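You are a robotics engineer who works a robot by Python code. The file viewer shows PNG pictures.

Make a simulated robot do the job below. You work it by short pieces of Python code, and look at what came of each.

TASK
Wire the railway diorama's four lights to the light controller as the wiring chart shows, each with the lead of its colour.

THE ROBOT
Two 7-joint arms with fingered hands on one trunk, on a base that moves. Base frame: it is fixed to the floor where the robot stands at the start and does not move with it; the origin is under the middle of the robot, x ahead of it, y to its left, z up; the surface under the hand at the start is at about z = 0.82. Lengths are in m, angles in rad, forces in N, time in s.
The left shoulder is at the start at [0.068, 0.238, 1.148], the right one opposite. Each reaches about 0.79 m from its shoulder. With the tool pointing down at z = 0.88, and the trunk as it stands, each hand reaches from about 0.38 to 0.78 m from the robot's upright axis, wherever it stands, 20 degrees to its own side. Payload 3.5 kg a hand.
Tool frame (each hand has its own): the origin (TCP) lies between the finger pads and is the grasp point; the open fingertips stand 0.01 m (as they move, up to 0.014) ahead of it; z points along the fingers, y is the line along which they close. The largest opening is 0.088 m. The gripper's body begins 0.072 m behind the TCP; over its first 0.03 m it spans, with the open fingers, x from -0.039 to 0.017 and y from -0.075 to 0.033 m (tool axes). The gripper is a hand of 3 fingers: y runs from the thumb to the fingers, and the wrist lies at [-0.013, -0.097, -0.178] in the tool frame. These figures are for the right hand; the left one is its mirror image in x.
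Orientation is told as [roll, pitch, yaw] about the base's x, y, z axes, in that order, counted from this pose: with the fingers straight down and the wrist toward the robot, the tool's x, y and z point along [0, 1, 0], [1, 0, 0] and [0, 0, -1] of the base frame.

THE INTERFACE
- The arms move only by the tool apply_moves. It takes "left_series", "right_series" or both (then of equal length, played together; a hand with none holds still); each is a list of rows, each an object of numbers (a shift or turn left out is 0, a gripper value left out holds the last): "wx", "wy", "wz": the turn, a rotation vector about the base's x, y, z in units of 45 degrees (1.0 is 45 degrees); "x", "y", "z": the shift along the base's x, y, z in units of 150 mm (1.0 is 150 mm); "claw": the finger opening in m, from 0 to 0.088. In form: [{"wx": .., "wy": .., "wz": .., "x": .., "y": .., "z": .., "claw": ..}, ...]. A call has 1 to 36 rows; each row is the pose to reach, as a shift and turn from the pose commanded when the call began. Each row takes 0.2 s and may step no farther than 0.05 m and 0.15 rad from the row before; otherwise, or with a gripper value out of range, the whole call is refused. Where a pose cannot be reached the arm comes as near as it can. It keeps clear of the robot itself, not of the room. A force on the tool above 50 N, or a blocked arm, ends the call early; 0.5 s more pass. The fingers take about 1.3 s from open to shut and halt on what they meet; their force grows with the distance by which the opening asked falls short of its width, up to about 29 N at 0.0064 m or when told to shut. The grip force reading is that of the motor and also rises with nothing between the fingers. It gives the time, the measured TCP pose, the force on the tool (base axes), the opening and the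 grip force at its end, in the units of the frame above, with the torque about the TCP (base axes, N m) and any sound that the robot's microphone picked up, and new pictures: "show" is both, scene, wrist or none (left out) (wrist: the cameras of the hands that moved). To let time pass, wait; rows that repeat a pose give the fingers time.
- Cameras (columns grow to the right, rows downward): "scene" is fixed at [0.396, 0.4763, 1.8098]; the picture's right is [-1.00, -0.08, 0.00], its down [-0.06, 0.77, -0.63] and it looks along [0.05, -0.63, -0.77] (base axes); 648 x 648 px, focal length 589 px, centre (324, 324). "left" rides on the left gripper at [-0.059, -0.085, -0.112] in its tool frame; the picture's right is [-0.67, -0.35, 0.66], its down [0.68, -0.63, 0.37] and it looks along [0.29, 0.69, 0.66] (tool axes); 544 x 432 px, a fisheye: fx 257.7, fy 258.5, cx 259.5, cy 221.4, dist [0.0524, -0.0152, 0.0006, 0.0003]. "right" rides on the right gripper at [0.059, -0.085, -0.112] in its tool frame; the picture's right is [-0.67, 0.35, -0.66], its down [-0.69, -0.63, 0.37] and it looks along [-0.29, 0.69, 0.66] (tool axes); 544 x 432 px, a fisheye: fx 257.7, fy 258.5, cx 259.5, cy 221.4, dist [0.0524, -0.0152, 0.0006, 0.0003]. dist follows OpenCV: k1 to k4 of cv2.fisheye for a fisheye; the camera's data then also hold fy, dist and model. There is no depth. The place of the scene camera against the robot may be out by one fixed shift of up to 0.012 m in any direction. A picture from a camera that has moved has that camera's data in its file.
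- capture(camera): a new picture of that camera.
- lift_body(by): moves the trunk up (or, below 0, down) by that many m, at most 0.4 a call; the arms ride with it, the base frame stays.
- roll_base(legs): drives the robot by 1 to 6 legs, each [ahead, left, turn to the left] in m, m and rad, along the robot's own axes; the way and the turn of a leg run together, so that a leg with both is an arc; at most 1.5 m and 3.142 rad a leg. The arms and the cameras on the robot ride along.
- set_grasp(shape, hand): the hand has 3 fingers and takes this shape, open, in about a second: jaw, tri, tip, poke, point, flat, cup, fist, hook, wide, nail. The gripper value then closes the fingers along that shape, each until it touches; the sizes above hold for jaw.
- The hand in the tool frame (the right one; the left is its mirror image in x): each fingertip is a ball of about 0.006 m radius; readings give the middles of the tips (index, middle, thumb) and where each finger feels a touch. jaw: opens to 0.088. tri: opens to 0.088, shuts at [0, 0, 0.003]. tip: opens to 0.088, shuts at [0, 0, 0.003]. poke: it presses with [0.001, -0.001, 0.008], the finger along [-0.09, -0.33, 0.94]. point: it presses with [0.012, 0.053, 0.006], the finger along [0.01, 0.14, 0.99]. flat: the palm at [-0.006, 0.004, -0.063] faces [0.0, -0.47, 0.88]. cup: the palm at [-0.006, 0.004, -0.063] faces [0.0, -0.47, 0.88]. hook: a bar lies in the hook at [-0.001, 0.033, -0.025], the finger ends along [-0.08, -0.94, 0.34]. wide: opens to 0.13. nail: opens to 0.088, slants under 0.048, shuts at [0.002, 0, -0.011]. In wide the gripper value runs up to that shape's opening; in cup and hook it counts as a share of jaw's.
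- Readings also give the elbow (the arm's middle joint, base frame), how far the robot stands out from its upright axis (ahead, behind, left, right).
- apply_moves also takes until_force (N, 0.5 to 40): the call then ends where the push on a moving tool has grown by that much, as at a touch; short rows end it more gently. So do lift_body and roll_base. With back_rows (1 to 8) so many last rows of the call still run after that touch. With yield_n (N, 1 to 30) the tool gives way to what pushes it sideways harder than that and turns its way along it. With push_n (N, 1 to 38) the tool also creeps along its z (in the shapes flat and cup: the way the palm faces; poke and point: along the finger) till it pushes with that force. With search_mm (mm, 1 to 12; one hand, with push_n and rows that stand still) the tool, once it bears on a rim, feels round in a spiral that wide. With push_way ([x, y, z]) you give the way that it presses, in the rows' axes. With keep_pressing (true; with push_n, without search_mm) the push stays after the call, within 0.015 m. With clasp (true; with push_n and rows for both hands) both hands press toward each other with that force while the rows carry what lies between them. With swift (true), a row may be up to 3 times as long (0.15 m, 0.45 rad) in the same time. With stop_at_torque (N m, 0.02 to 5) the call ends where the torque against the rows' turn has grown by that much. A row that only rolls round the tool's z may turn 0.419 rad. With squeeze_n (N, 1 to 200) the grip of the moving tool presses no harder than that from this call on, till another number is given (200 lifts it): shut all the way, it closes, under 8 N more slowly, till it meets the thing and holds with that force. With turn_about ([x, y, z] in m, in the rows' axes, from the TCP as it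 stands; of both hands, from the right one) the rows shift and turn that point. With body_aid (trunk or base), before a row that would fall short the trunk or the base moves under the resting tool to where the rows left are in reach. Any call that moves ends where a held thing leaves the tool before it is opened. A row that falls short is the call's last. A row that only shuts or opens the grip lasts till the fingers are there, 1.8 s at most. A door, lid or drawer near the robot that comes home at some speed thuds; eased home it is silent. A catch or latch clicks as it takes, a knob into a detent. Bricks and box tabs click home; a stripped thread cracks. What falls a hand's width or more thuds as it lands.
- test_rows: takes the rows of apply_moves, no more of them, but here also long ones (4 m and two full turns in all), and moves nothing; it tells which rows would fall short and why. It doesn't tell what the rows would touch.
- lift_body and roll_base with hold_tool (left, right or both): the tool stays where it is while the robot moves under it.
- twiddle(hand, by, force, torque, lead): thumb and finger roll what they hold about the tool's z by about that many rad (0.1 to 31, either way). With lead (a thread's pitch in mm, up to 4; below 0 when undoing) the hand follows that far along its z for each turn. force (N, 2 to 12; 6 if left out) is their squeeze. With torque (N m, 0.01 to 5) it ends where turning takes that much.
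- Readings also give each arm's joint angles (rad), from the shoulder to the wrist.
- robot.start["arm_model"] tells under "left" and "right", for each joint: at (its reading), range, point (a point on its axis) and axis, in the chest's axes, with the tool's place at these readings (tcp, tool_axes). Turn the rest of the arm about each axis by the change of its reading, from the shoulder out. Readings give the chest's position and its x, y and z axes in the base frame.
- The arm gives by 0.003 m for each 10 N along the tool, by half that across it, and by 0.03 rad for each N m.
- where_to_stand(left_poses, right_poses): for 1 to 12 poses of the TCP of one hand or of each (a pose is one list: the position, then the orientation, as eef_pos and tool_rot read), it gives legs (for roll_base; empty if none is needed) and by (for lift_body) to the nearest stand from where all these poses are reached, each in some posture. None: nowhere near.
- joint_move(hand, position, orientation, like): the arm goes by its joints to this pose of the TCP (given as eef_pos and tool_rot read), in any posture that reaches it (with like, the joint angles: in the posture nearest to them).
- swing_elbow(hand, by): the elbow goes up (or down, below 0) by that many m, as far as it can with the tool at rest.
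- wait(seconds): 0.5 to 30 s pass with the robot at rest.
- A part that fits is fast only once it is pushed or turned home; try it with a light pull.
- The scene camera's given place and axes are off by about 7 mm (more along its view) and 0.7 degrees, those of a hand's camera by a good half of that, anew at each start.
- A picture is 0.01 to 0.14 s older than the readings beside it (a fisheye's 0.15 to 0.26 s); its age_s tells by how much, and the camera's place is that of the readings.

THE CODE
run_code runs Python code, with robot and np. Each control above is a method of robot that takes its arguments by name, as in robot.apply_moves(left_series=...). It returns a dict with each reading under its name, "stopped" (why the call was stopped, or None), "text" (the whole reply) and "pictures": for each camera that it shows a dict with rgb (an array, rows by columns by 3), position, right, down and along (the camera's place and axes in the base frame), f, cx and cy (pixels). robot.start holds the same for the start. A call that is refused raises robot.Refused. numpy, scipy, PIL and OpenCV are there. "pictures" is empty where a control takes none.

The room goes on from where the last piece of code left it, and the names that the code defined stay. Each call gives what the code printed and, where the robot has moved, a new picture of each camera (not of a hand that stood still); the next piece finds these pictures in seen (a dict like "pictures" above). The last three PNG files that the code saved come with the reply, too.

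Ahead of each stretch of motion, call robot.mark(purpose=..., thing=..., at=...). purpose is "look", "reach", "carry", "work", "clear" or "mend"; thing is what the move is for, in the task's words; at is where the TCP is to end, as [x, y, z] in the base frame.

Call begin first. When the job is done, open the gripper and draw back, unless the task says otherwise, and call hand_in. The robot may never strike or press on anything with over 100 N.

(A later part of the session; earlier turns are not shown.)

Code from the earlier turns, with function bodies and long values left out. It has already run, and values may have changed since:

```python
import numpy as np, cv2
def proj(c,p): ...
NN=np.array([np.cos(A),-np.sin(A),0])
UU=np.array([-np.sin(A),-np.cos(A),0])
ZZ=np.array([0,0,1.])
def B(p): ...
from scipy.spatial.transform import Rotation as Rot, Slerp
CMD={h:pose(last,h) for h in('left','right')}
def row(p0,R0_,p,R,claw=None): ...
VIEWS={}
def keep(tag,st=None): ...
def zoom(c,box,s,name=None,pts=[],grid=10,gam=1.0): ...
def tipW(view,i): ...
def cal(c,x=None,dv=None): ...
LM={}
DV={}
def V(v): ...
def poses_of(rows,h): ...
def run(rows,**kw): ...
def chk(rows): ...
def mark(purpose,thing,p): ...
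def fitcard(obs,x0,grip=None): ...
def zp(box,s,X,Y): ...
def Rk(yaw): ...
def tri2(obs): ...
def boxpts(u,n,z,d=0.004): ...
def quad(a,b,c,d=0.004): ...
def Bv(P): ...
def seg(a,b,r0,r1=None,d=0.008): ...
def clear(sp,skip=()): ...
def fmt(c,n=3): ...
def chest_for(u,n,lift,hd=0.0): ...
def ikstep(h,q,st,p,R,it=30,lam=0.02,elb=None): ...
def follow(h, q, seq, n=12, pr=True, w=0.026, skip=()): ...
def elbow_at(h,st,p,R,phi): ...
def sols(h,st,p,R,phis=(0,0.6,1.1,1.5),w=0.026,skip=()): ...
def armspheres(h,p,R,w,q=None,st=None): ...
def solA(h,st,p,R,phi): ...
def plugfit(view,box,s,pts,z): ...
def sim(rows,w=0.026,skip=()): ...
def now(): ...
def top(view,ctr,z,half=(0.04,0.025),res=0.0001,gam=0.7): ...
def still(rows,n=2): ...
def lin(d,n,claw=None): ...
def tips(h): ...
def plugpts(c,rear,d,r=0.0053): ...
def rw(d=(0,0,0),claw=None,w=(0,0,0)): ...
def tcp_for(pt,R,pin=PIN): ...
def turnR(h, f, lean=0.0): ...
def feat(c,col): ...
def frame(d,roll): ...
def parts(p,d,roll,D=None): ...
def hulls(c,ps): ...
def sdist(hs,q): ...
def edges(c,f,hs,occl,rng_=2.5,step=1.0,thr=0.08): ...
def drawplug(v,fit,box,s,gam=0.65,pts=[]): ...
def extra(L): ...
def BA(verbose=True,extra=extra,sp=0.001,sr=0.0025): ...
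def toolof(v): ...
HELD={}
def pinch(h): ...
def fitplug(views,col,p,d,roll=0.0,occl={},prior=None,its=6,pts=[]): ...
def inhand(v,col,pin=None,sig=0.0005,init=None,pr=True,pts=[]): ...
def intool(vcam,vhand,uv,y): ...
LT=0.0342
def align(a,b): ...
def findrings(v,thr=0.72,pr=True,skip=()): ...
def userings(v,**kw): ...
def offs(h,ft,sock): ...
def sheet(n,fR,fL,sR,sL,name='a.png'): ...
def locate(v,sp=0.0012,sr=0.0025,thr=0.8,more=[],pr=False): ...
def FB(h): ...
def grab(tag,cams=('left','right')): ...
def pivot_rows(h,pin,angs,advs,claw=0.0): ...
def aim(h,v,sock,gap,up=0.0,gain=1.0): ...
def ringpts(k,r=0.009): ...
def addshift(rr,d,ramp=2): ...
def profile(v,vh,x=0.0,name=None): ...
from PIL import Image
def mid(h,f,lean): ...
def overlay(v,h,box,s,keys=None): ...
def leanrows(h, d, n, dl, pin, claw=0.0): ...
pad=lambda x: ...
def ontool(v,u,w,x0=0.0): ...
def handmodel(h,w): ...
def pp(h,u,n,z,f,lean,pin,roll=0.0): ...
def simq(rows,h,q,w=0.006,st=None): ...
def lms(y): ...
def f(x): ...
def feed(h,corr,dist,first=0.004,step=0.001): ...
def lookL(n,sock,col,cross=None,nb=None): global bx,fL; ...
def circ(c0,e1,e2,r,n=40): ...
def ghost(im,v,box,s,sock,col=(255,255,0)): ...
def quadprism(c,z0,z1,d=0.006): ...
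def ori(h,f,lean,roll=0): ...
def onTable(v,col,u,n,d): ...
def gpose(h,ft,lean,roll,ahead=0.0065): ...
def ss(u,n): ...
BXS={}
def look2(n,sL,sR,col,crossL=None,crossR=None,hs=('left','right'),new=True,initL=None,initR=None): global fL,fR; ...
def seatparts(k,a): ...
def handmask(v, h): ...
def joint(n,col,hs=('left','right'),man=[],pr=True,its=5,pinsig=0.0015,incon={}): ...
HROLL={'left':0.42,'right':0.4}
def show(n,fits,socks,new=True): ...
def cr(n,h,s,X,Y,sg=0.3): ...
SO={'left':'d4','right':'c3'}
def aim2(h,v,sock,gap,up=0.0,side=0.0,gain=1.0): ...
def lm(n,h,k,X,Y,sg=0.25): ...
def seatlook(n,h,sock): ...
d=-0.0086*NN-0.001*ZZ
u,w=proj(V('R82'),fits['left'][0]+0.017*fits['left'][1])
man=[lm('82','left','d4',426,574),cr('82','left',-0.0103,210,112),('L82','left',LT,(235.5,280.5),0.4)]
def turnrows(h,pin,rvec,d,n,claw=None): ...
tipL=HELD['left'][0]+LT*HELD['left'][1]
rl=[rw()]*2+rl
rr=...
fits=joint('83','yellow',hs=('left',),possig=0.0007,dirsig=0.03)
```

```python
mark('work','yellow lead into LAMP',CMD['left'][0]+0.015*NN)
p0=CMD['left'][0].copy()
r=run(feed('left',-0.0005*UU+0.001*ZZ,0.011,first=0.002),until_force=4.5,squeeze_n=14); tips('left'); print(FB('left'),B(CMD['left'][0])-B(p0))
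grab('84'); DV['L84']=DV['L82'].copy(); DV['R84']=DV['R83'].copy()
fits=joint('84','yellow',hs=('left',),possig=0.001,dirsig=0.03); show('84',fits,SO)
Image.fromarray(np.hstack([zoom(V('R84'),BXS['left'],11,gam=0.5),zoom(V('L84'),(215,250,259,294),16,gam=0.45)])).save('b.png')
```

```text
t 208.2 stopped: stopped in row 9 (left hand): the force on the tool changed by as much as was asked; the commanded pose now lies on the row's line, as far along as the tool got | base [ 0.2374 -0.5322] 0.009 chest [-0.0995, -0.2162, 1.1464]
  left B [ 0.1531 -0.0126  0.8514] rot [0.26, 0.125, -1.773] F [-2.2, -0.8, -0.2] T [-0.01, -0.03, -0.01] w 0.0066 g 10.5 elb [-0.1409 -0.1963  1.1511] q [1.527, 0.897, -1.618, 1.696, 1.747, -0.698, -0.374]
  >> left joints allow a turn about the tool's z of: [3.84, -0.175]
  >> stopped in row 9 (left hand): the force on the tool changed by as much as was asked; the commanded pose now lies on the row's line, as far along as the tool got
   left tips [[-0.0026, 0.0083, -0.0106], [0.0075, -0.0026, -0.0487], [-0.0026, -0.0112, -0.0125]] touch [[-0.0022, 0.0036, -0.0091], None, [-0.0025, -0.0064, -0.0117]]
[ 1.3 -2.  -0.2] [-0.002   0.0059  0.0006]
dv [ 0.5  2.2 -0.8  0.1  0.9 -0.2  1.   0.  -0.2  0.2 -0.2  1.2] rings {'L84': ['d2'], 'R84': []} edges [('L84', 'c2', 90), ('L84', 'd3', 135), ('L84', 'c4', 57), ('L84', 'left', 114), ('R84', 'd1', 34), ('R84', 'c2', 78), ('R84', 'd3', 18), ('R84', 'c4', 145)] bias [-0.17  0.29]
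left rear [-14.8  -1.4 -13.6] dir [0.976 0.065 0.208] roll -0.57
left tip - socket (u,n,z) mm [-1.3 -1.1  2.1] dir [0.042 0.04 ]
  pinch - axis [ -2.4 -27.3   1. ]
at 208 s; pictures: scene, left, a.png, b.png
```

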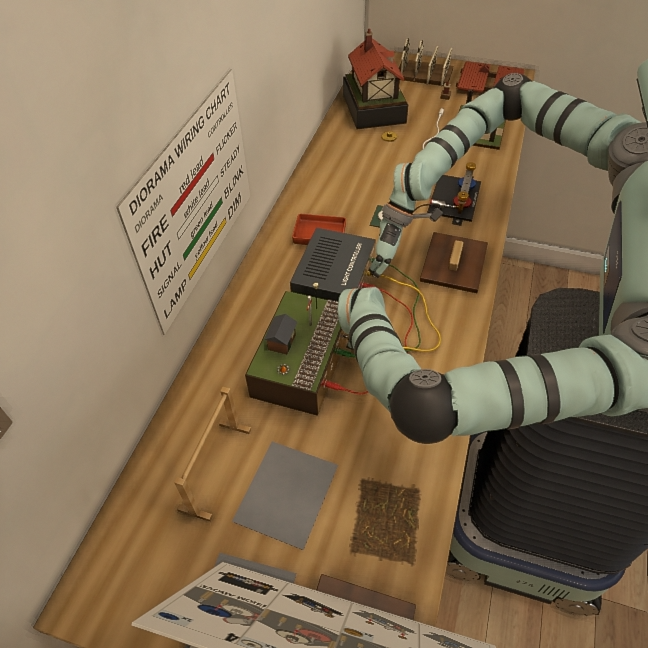

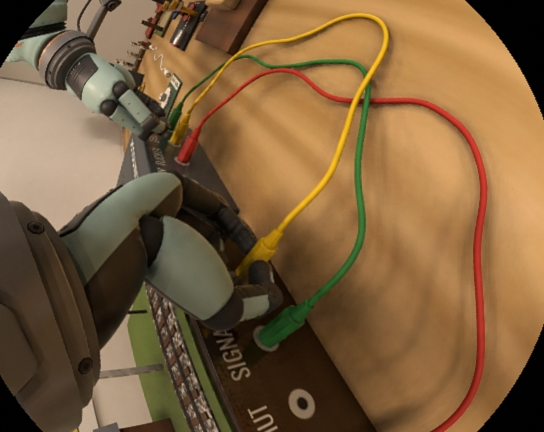

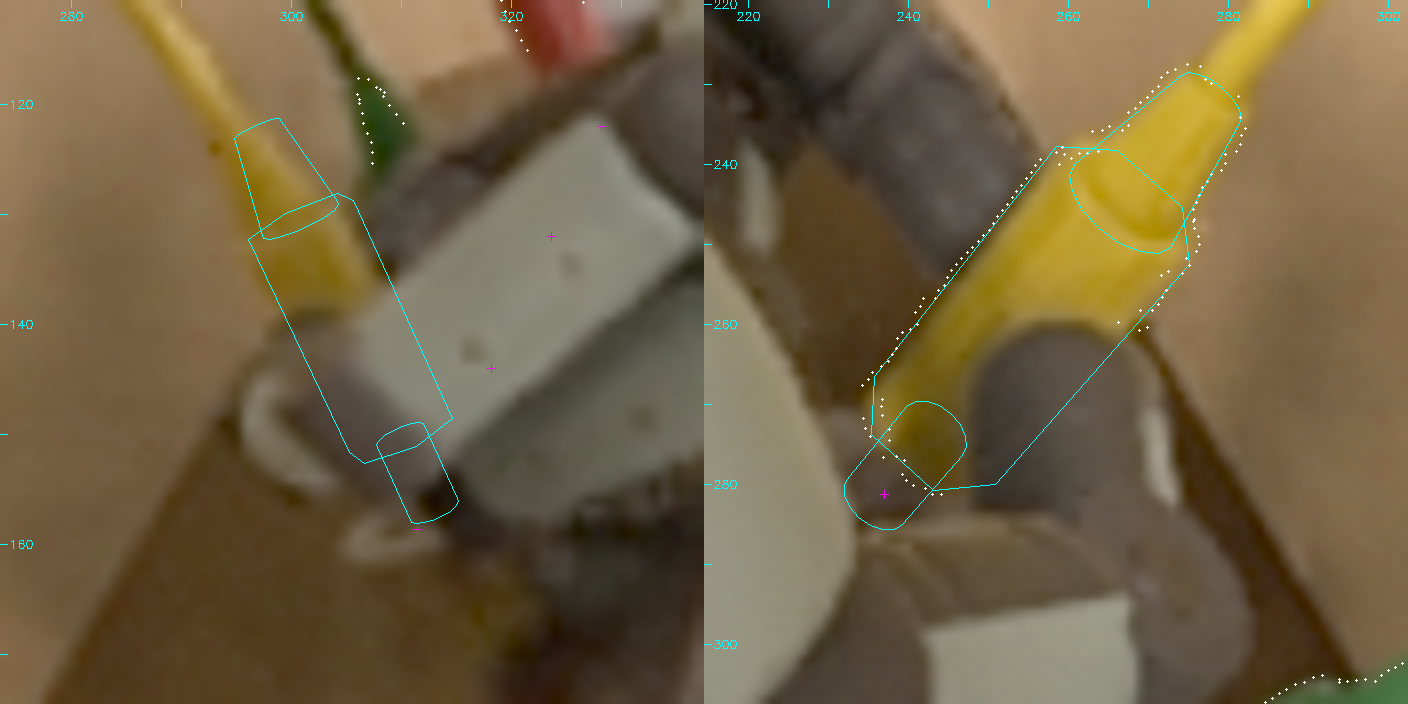

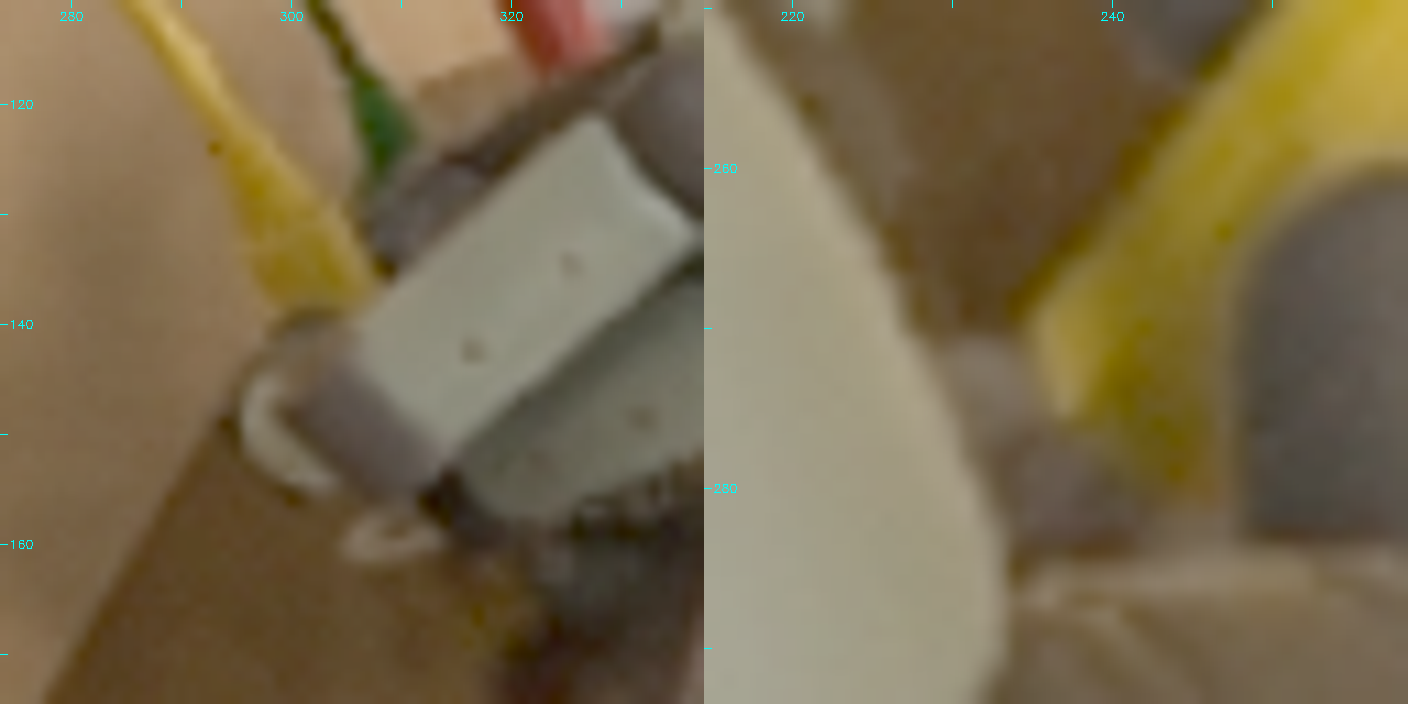

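```python
p0=CMD['left'][0].copy()
c0=0.0013*UU-0.0007*ZZ
rr=[rw(c0*0.5,0.0),rw(c0+0.0003*NN,0.0)]+[rw(c0+0.001*i*NN,0.0) for i in range(1,6)]
r=run({'left_series':rr},until_force=5,squeeze_n=14); tips('left'); print(FB('left'),B(CMD['left'][0])-B(p0))
grab('85'); DV['L85']=DV['L84'].copy(); DV['R85']=DV['R84'].copy()
HELD['left']=(np.array([-0.0138,-0.0028,-0.0118]),np.array([0.975,0.079,0.209])); HROLL['left']=0.3
fits=joint('85','yellow',hs=('left',),possig=0.0007,dirsig=0.03); show('85',fits,SO,new=False)
Image.fromarray(np.hstack([zoom(V('R85'),BXS['left'],11,gam=0.5),zoom(V('L85'),(215,250,259,294),16,gam=0.45)])).save('b.png')
```

```text
t 209.8 stopped: None | base [ 0.2374 -0.5322] 0.009 chest [-0.1009, -0.2166, 1.148]
  left B [ 0.1552 -0.0103  0.8512] rot [0.26, 0.125, -1.773] F [-5.0, -0.8, -2.3] T [0.0, -0.02, -0.02] w 0.0063 g 13.6 elb [-0.1408 -0.1949  1.149 ] q [1.524, 0.885, -1.611, 1.674, 1.763, -0.703, -0.389]
  >> left joints allow a turn about the tool's z of: [3.84, -0.175]
   left tips [[-0.0037, 0.0081, -0.0099], [0.0075, -0.0026, -0.0487], [-0.0026, -0.0112, -0.0125]] touch [[-0.0015, 0.0036, -0.0085], None, [-0.003, -0.0073, -0.0117]]
[ 1.9 -4.7 -2.3] [ 0.0021  0.0023 -0.0002]
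dv [-1.4  2.8 -0.2 -0.4  1.  -0.7  0.7  0.6  0.1 -0.  -0.   1.8] rings {'L85': ['d2'], 'R85': []} edges [('L85', 'c2', 94), ('L85', 'd3', 157), ('L85', 'c4', 59), ('L85', 'left', 115), ('R85', 'd1', 34), ('R85', 'c2', 72), ('R85', 'd3', 17), ('R85', 'c4', 144)] bias [-0.18  0.09]
left rear [-13.5  -2.  -12.8] dir [0.97  0.073 0.231] roll 0.36
left tip - socket (u,n,z) mm [0.1 0.7 1.3] dir [0.047 0.016]
  pinch - axis [ -1.1 -25.4   0.8]
at 210 s; pictures: scene, left, a.png, b.png
```

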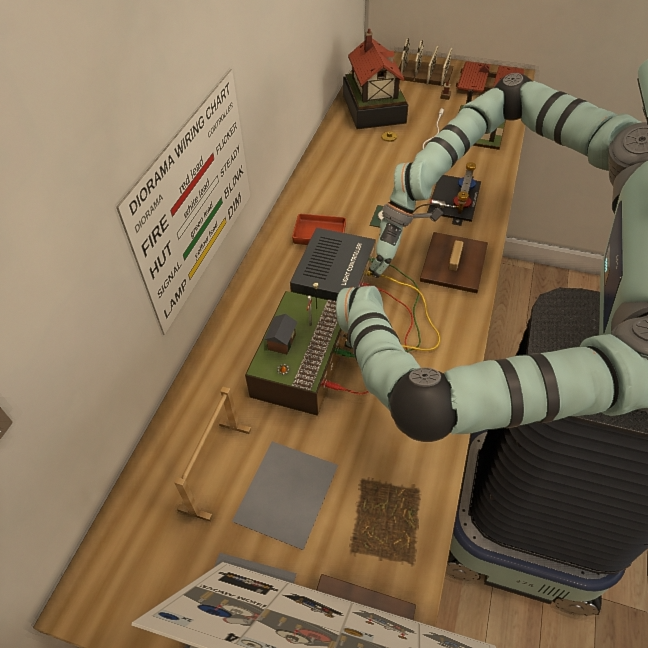

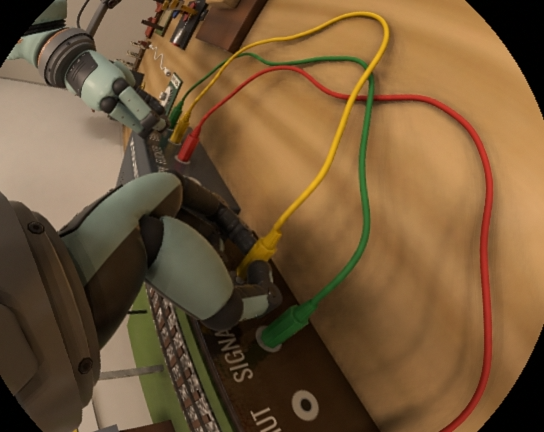

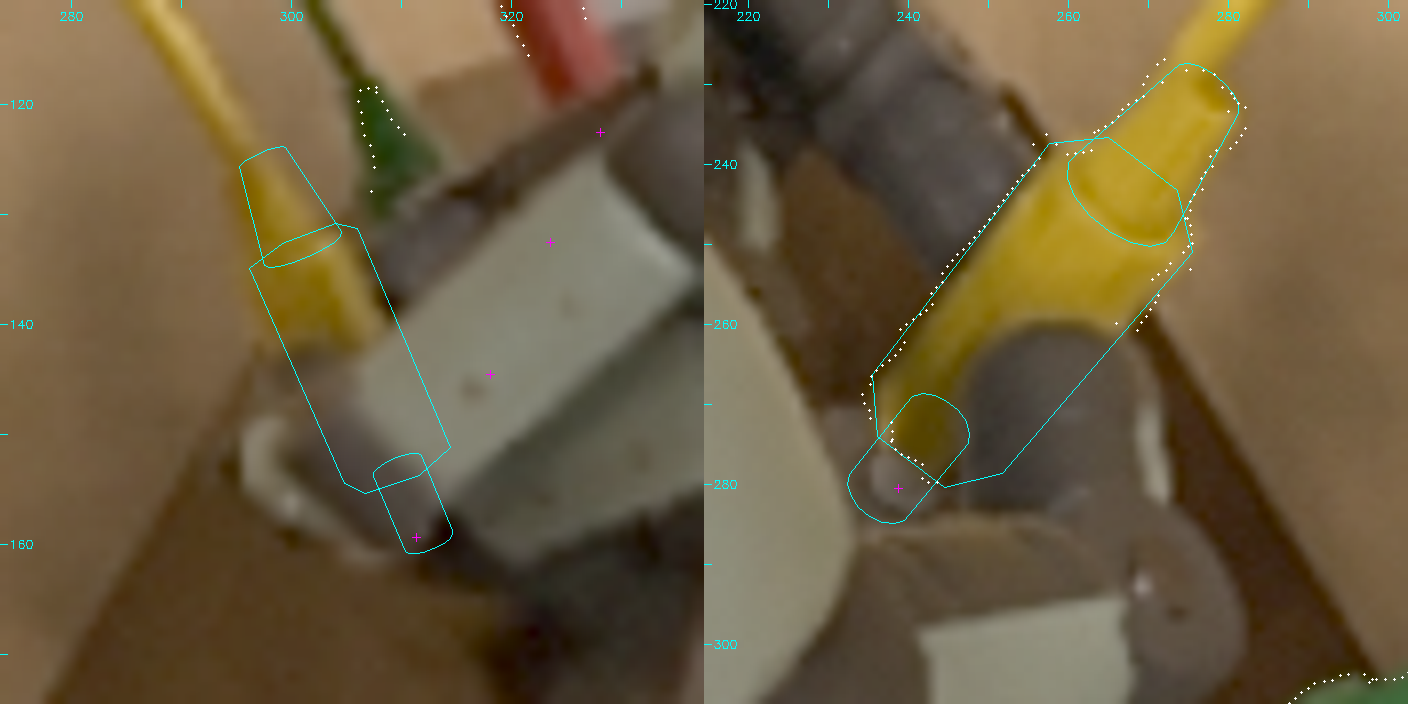

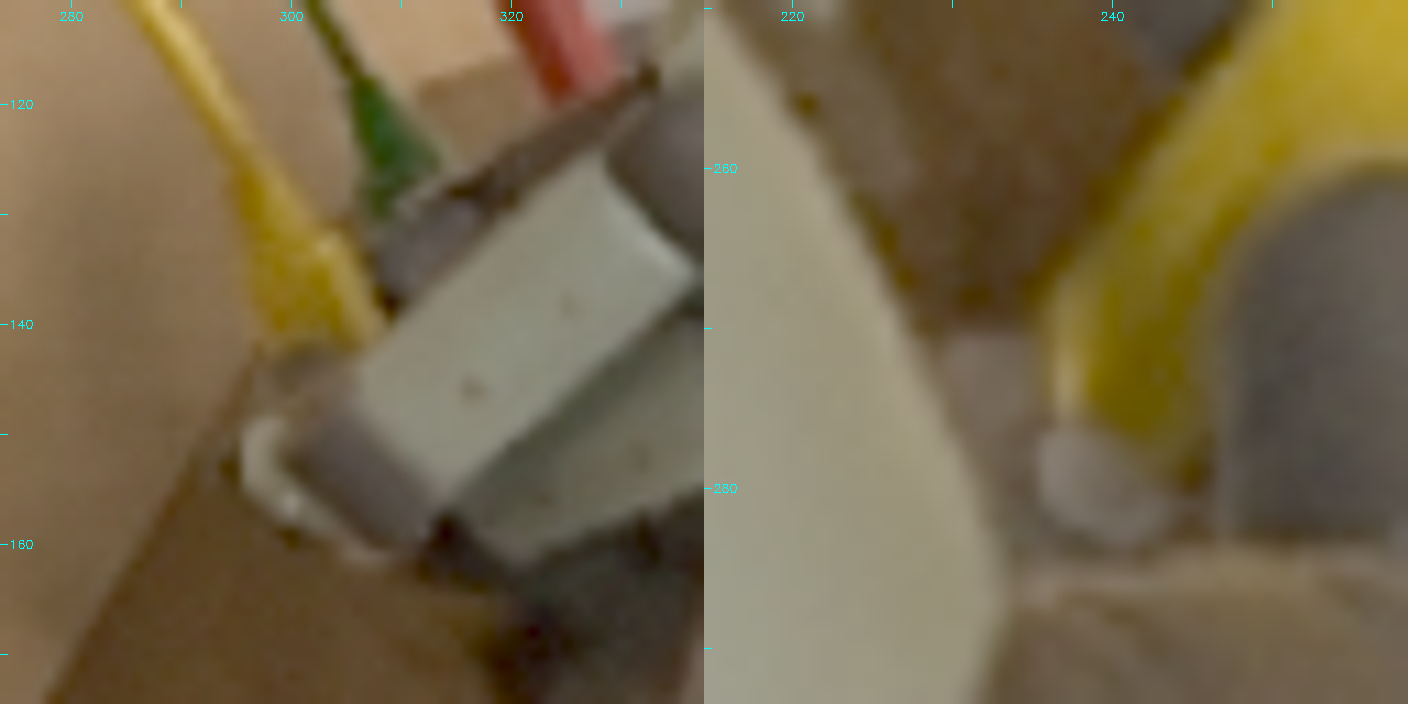

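```python
p0=CMD['left'][0].copy()
N=12; rr=pivot_rows('left',[-0.0025,-0.0015,-0.0105],[min(0.17,0.03*(i+1)) for i in range(N)],[0.0002,0.0006]+[0.001*i for i in range(1,N-1)])
addshift(rr,0.0007*UU-0.0008*ZZ)
r=run({'left_series':rr},until_force=13,squeeze_n=28); tips('left'); print(FB('left'),B(CMD['left'][0])-B(p0))
seatlook('86','left','d4')
```

```text
t 212.3 stopped: stopped in row 10 (left hand): the force on the tool changed by as much as was asked; the commanded pose now lies on the row's line, as far along as the tool got | base [ 0.2374 -0.5321] 0.009 chest [-0.1005, -0.2164, 1.148]
  left B [ 0.1574 -0.0051  0.8503] rot [0.428, 0.114, -1.759] F [-6.3, 0.0, -3.1] T [0.04, 0.01, -0.03] w 0.0058 g 27.8 elb [-0.1486 -0.1992  1.1433] q [1.491, 0.911, -1.611, 1.777, 1.349, -0.625, -0.145]
  >> left joints allow a turn about the tool's z of: [4.189, -2.793]
  >> stopped in row 10 (left hand): the force on the tool changed by as much as was asked; the commanded pose now lies on the row's line, as far along as the tool got
   left tips [[-0.0037, 0.0081, -0.0099], [0.0075, -0.0026, -0.0487], [-0.0047, -0.0101, -0.0121]] touch [[-0.001, 0.0053, -0.0095], None, [-0.0042, -0.0059, -0.0102]]
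[ 1.4 -6.1 -3.1] [ 0.0022  0.0051 -0.0009]
at 212 s; pictures: scene, left, a.png
```

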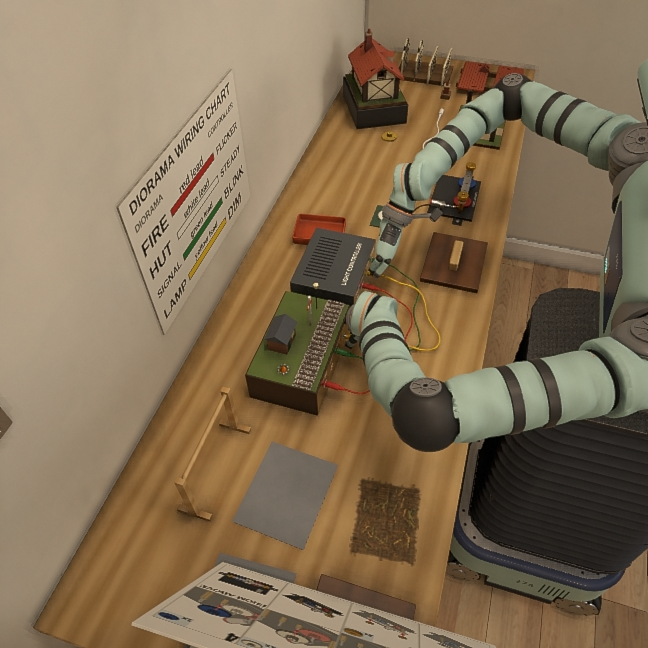

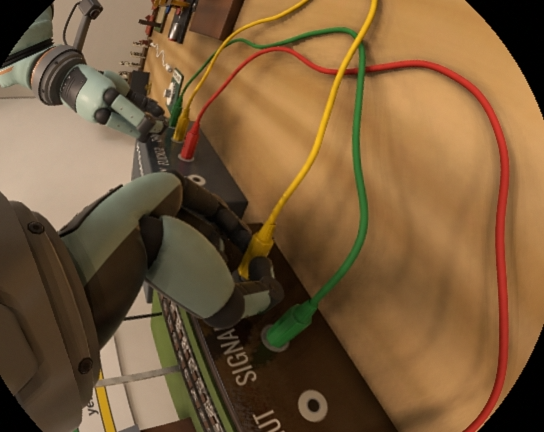

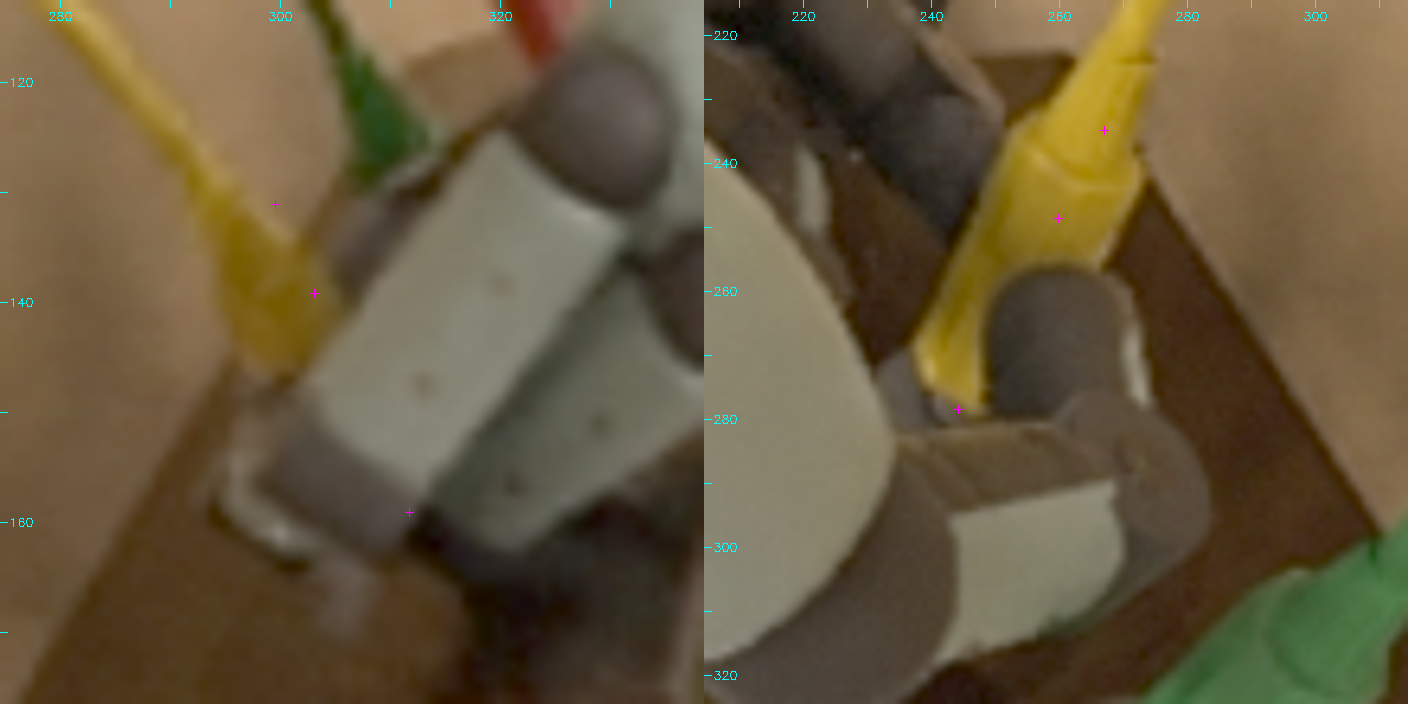

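```python
u,w=proj(V('R86'),LM['d4']-0.0131*NN); BXS['left']=(int(u)-32,int(w)-36,int(u)+32,int(w)+28)
HELD['left']=(np.array([-0.0148,-0.001,-0.0135]),np.array([0.955,-0.03,0.29])); HROLL['left']=0.36
man=[cr('86','left',-0.0103,203,183)]
fits=joint('86','yellow',hs=('left',),man=man,possig=0.002,dirsig=0.1,incon={'left':'d4'}); show('86',fits,SO,new=False)
ft=fits['left']; p,R=toolof('L86'); pn=p+R@pinch('left'); s_=(pn-ft[0])@ft[1]; print('pinch along',s_,'axis pt - socket',np.round((B(ft[0]+s_*ft[1])-B(LM['d4']))*1000,1))
```

```text
dv [ 0.2  2.1  0.3  2.   0.3 -1.7  1.4  0.1 -0.1  0.5 -0.2  0.3] rings {'L86': ['d2'], 'R86': []} edges [('L86', 'c2', 96), ('L86', 'd3', 153), ('L86', 'c4', 59), ('L86', 'left', 106), ('R86', 'd1', 30), ('R86', 'c2', 78), ('R86', 'd3', 26), ('R86', 'c4', 145)] bias [0.05 0.57]
left rear [-15.2   0.5 -14.6] dir [ 0.935 -0.082  0.344] roll 0.32
left tip - socket (u,n,z) mm [-0.4  3.8  0.9] dir [-0.114  0.083]
  pinch - axis [  2.6 -22.2  -1.2]
pinch along 0.013452685962770423 axis pt - socket [  1.9 -16.8  -0.8]
at 212 s; pictures: a.png
```

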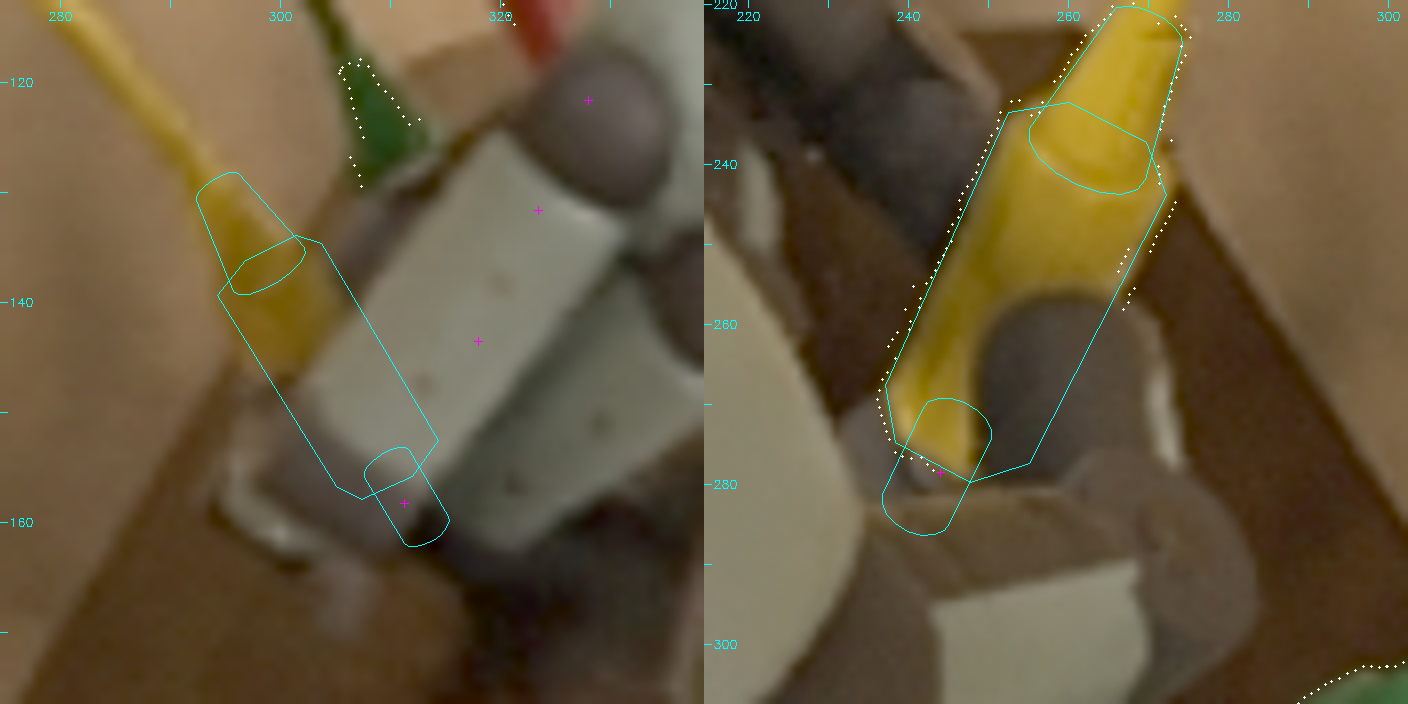

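```python
p0=CMD['left'][0].copy()
rr=pivot_rows('left',[-0.0025,-0.0005,-0.010],[0.01,0.02,0.03,0.04,0.05,0.06,0.06,0.06,0.06,0.06,0.06],[0,0,0.0003,0.001,0.002,0.003,0.004,0.005,0.006,0.007,0.008])
addshift(rr,-0.0023*UU+0.0017*ZZ,ramp=3)
r=run({'left_series':rr},until_force=12,squeeze_n=29); tips('left'); print(FB('left'),B(CMD['left'][0])-B(p0))
seatlook('87','left','d4')
```

```text
t 214.7 stopped: None | base [ 0.2373 -0.5323] 0.009 chest [-0.1026, -0.2163, 1.1474]
  left B [ 0.1551 -0.0008  0.8509] rot [0.481, 0.117, -1.745] F [-15.8, 0.7, -7.6] T [0.03, -0.03, -0.06] w 0.0049 g 29.3 elb [-0.1535 -0.2029  1.1363] q [1.468, 0.92, -1.592, 1.794, 1.236, -0.634, -0.087]
  >> left joints allow a turn about the tool's z of: [4.538, -2.618]
  >> heard: snap
   left tips [[-0.0036, 0.0092, -0.0104], [0.0075, -0.0026, -0.0487], [-0.0019, -0.0098, -0.0118]] touch [[-0.0009, 0.0047, -0.007], None, [-0.0011, -0.0059, -0.0085]]
[  3.  -15.5  -7.6] [-0.0023  0.0044  0.0006]
at 215 s; pictures: scene, left, a.png
```

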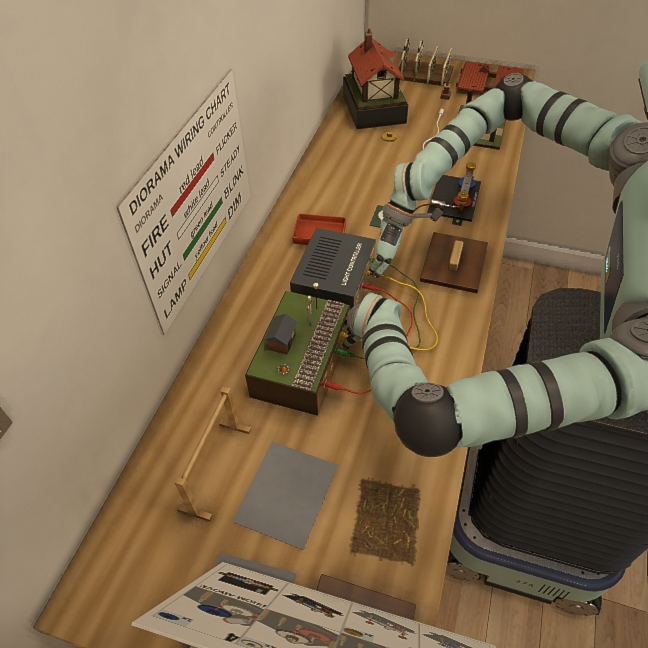

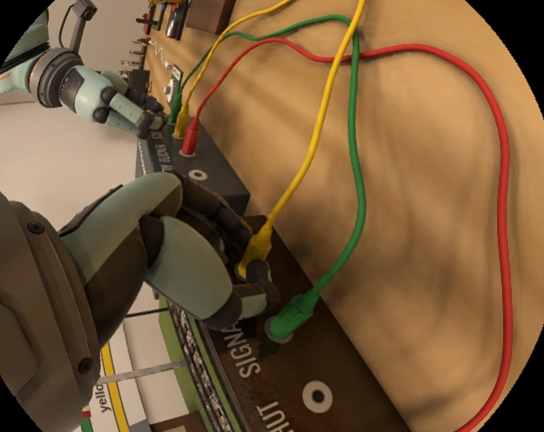

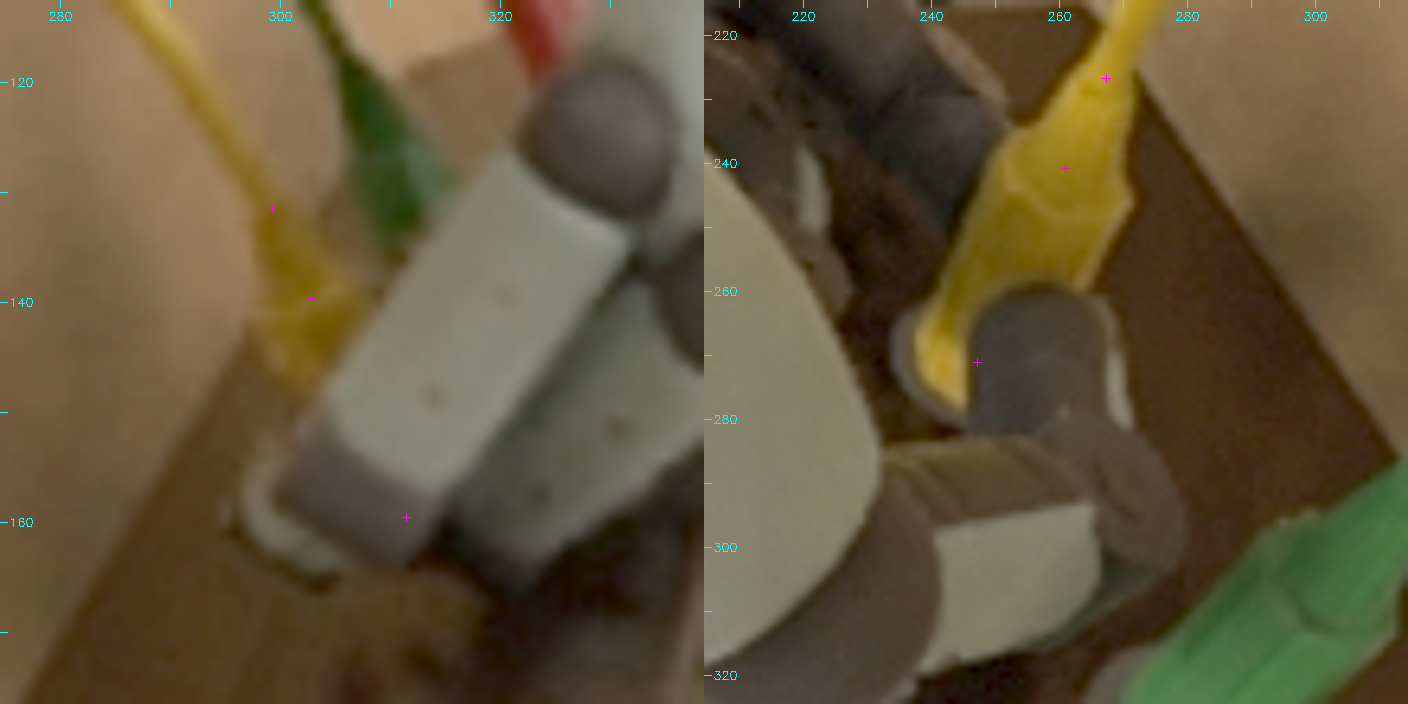

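```python
d=-0.0092*NN-0.0015*ZZ+0.0005*UU
r=run({'left_series':[rw(d*0.3),rw(d*0.6),rw(d*0.85),rw(d),rw(d),rw(d)]}); tips('left'); print(FB('left'))
seatlook('88','left','d4')
```

```text
t 216.0 stopped: None | base [ 0.2374 -0.5321] 0.009 chest [-0.0987, -0.2174, 1.1474]
  left B [ 0.154  -0.0036  0.8507] rot [0.486, 0.117, -1.745] F [1.7, -3.4, -4.4] T [0.03, 0.06, 0.03] w 0.0047 g 28.7 elb [-0.156  -0.2028  1.1414] q [1.457, 0.929, -1.581, 1.82, 1.203, -0.649, -0.051]
  >> left joints allow a turn about the tool's z of: [4.538, -2.618]
   left tips [[-0.0034, 0.0079, -0.01], [0.0075, -0.0026, -0.0487], [0.0, -0.0098, -0.0126]] touch [[-0.0014, 0.0046, -0.0079], None, [-0.0005, -0.0063, -0.0095]]
[ 2.9  2.4 -4.4]
at 216 s; pictures: scene, a.png
```

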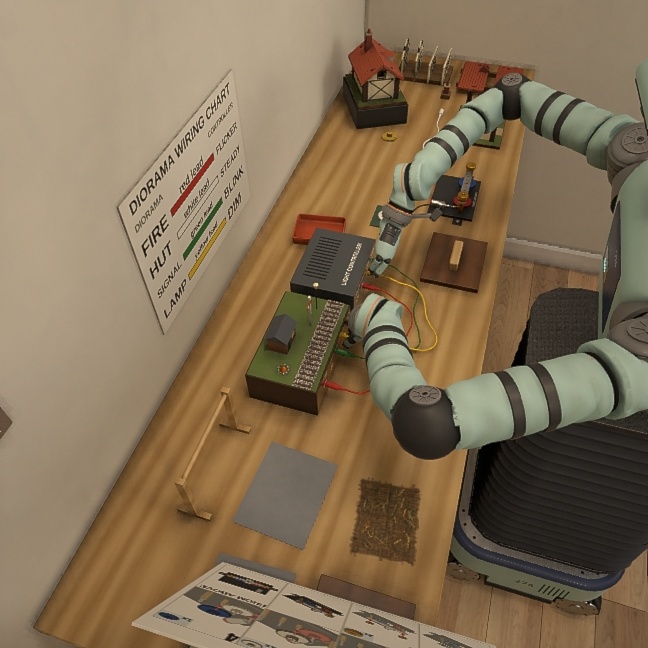

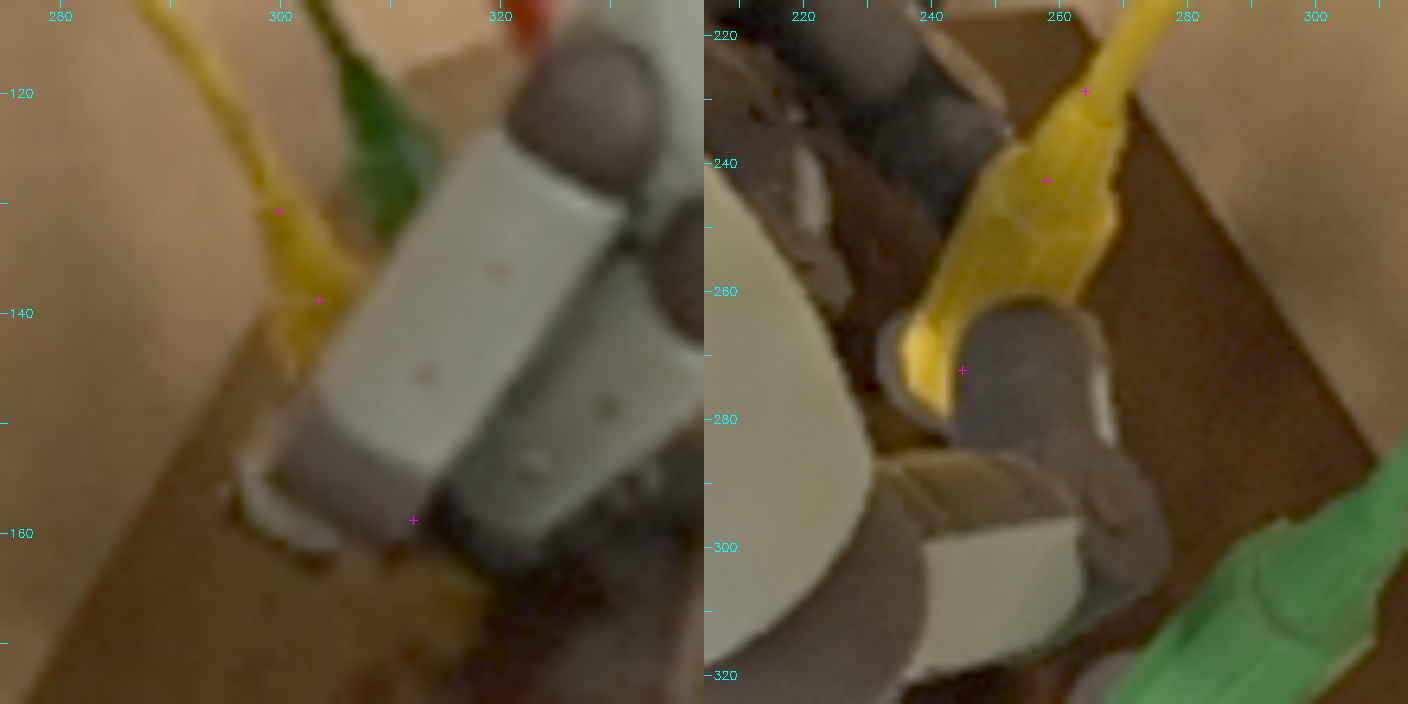

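```python
keep('89')
b1=(440,85,520,155); a=zoom(V('S44'),b1,9,gam=0.7)
b2=(0,350,200,432); b=zoom(V('R69'),b2,4,gam=0.6); b3=(30,350,260,432); c_=zoom(V('R75'),b3,3.4,gam=0.6)
Image.fromarray(a).save('a.png'); Image.fromarray(np.vstack([b[:,:780],c_[:,:780]])).save('b.png')
c=V('S44')
b4=(420,155,490,230); zoom(V('S44'),b4,9,'c.png',gam=0.7)
```

```text
at 216 s; pictures: a.png, b.png, c.png
```

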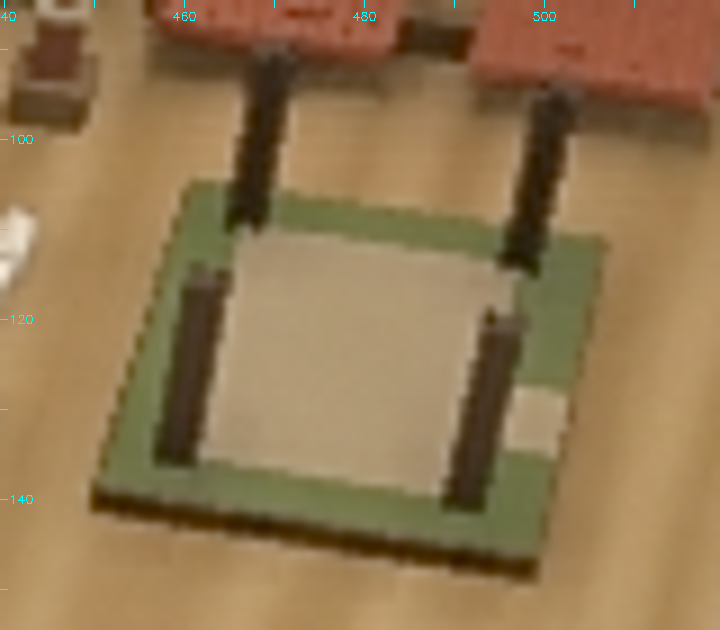

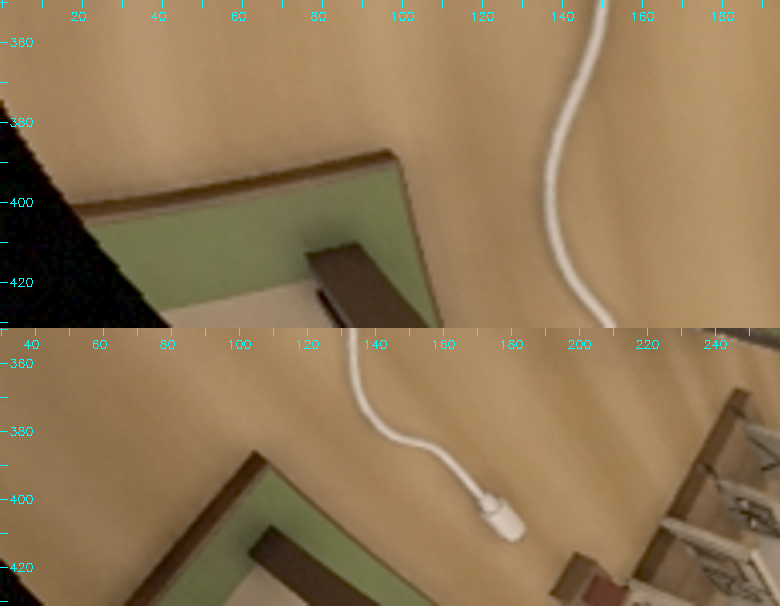

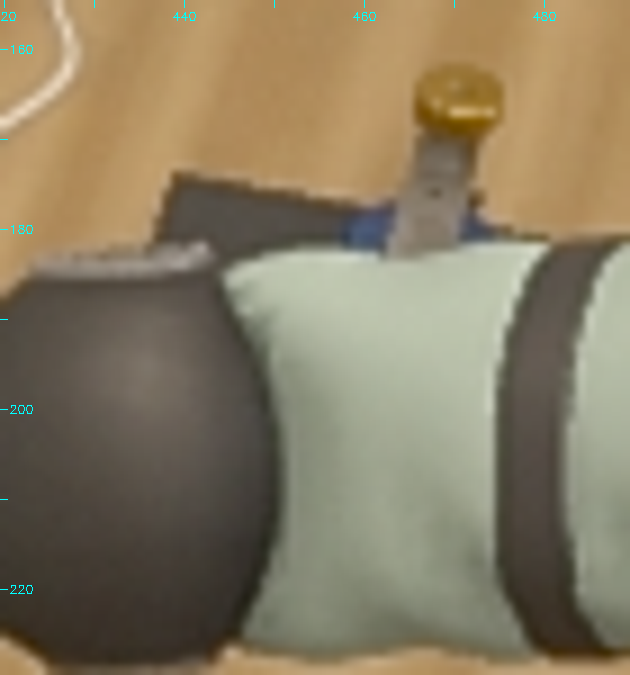

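```python
grab('90')
Image.fromarray(VIEWS['S90']['rgb']).resize((1296,1296),Image.LANCZOS).save('a.png')
Image.fromarray(np.hstack([VIEWS['L90']['rgb'],VIEWS['R90']['rgb']])).resize((1632,648),Image.LANCZOS).save('b.png')
print([k for k in VIEWS if k[0]=='S'])
```

```text
Traceback (most recent call last):
  File "code183", line 2, in <module>
    Image.fromarray(VIEWS['S90']['rgb']).resize((1296,1296),Image.LANCZOS).save('a.png')
                    ~~~~~^^^^^^^
KeyError: 'S90'
at 216 s; pictures: none, as the robot has not moved
```

```python
print([k for k in VIEWS if k[0]=='S'])
s=robot.capture(camera='scene'); print(s.keys())
Image.fromarray(s['pictures']['scene']['rgb']).resize((1296,1296),Image.LANCZOS).save('a.png')
Image.fromarray(np.hstack([VIEWS['L90']['rgb'],VIEWS['R90']['rgb']])).resize((1632,648),Image.LANCZOS).save('b.png')
```

```text
['S0', 'S1', 'S2', 'S3', 'S4', 'S5', 'S6', 'S7', 'S8', 'S9', 'S10', 'S11', 'S12', 'S13', 'S14', 'S15', 'S16', 'S17', 'S18', 'S19', 'S20', 'S21', 'S22', 'S35', 'S36', 'S39', 'S44', 'S55', 'S65', 'S67', 'S68', 'S76', 'S89']
dict_keys(['stopped', 'text', 'taken', 'pictures'])
at 216 s; pictures: a.png, b.png
```

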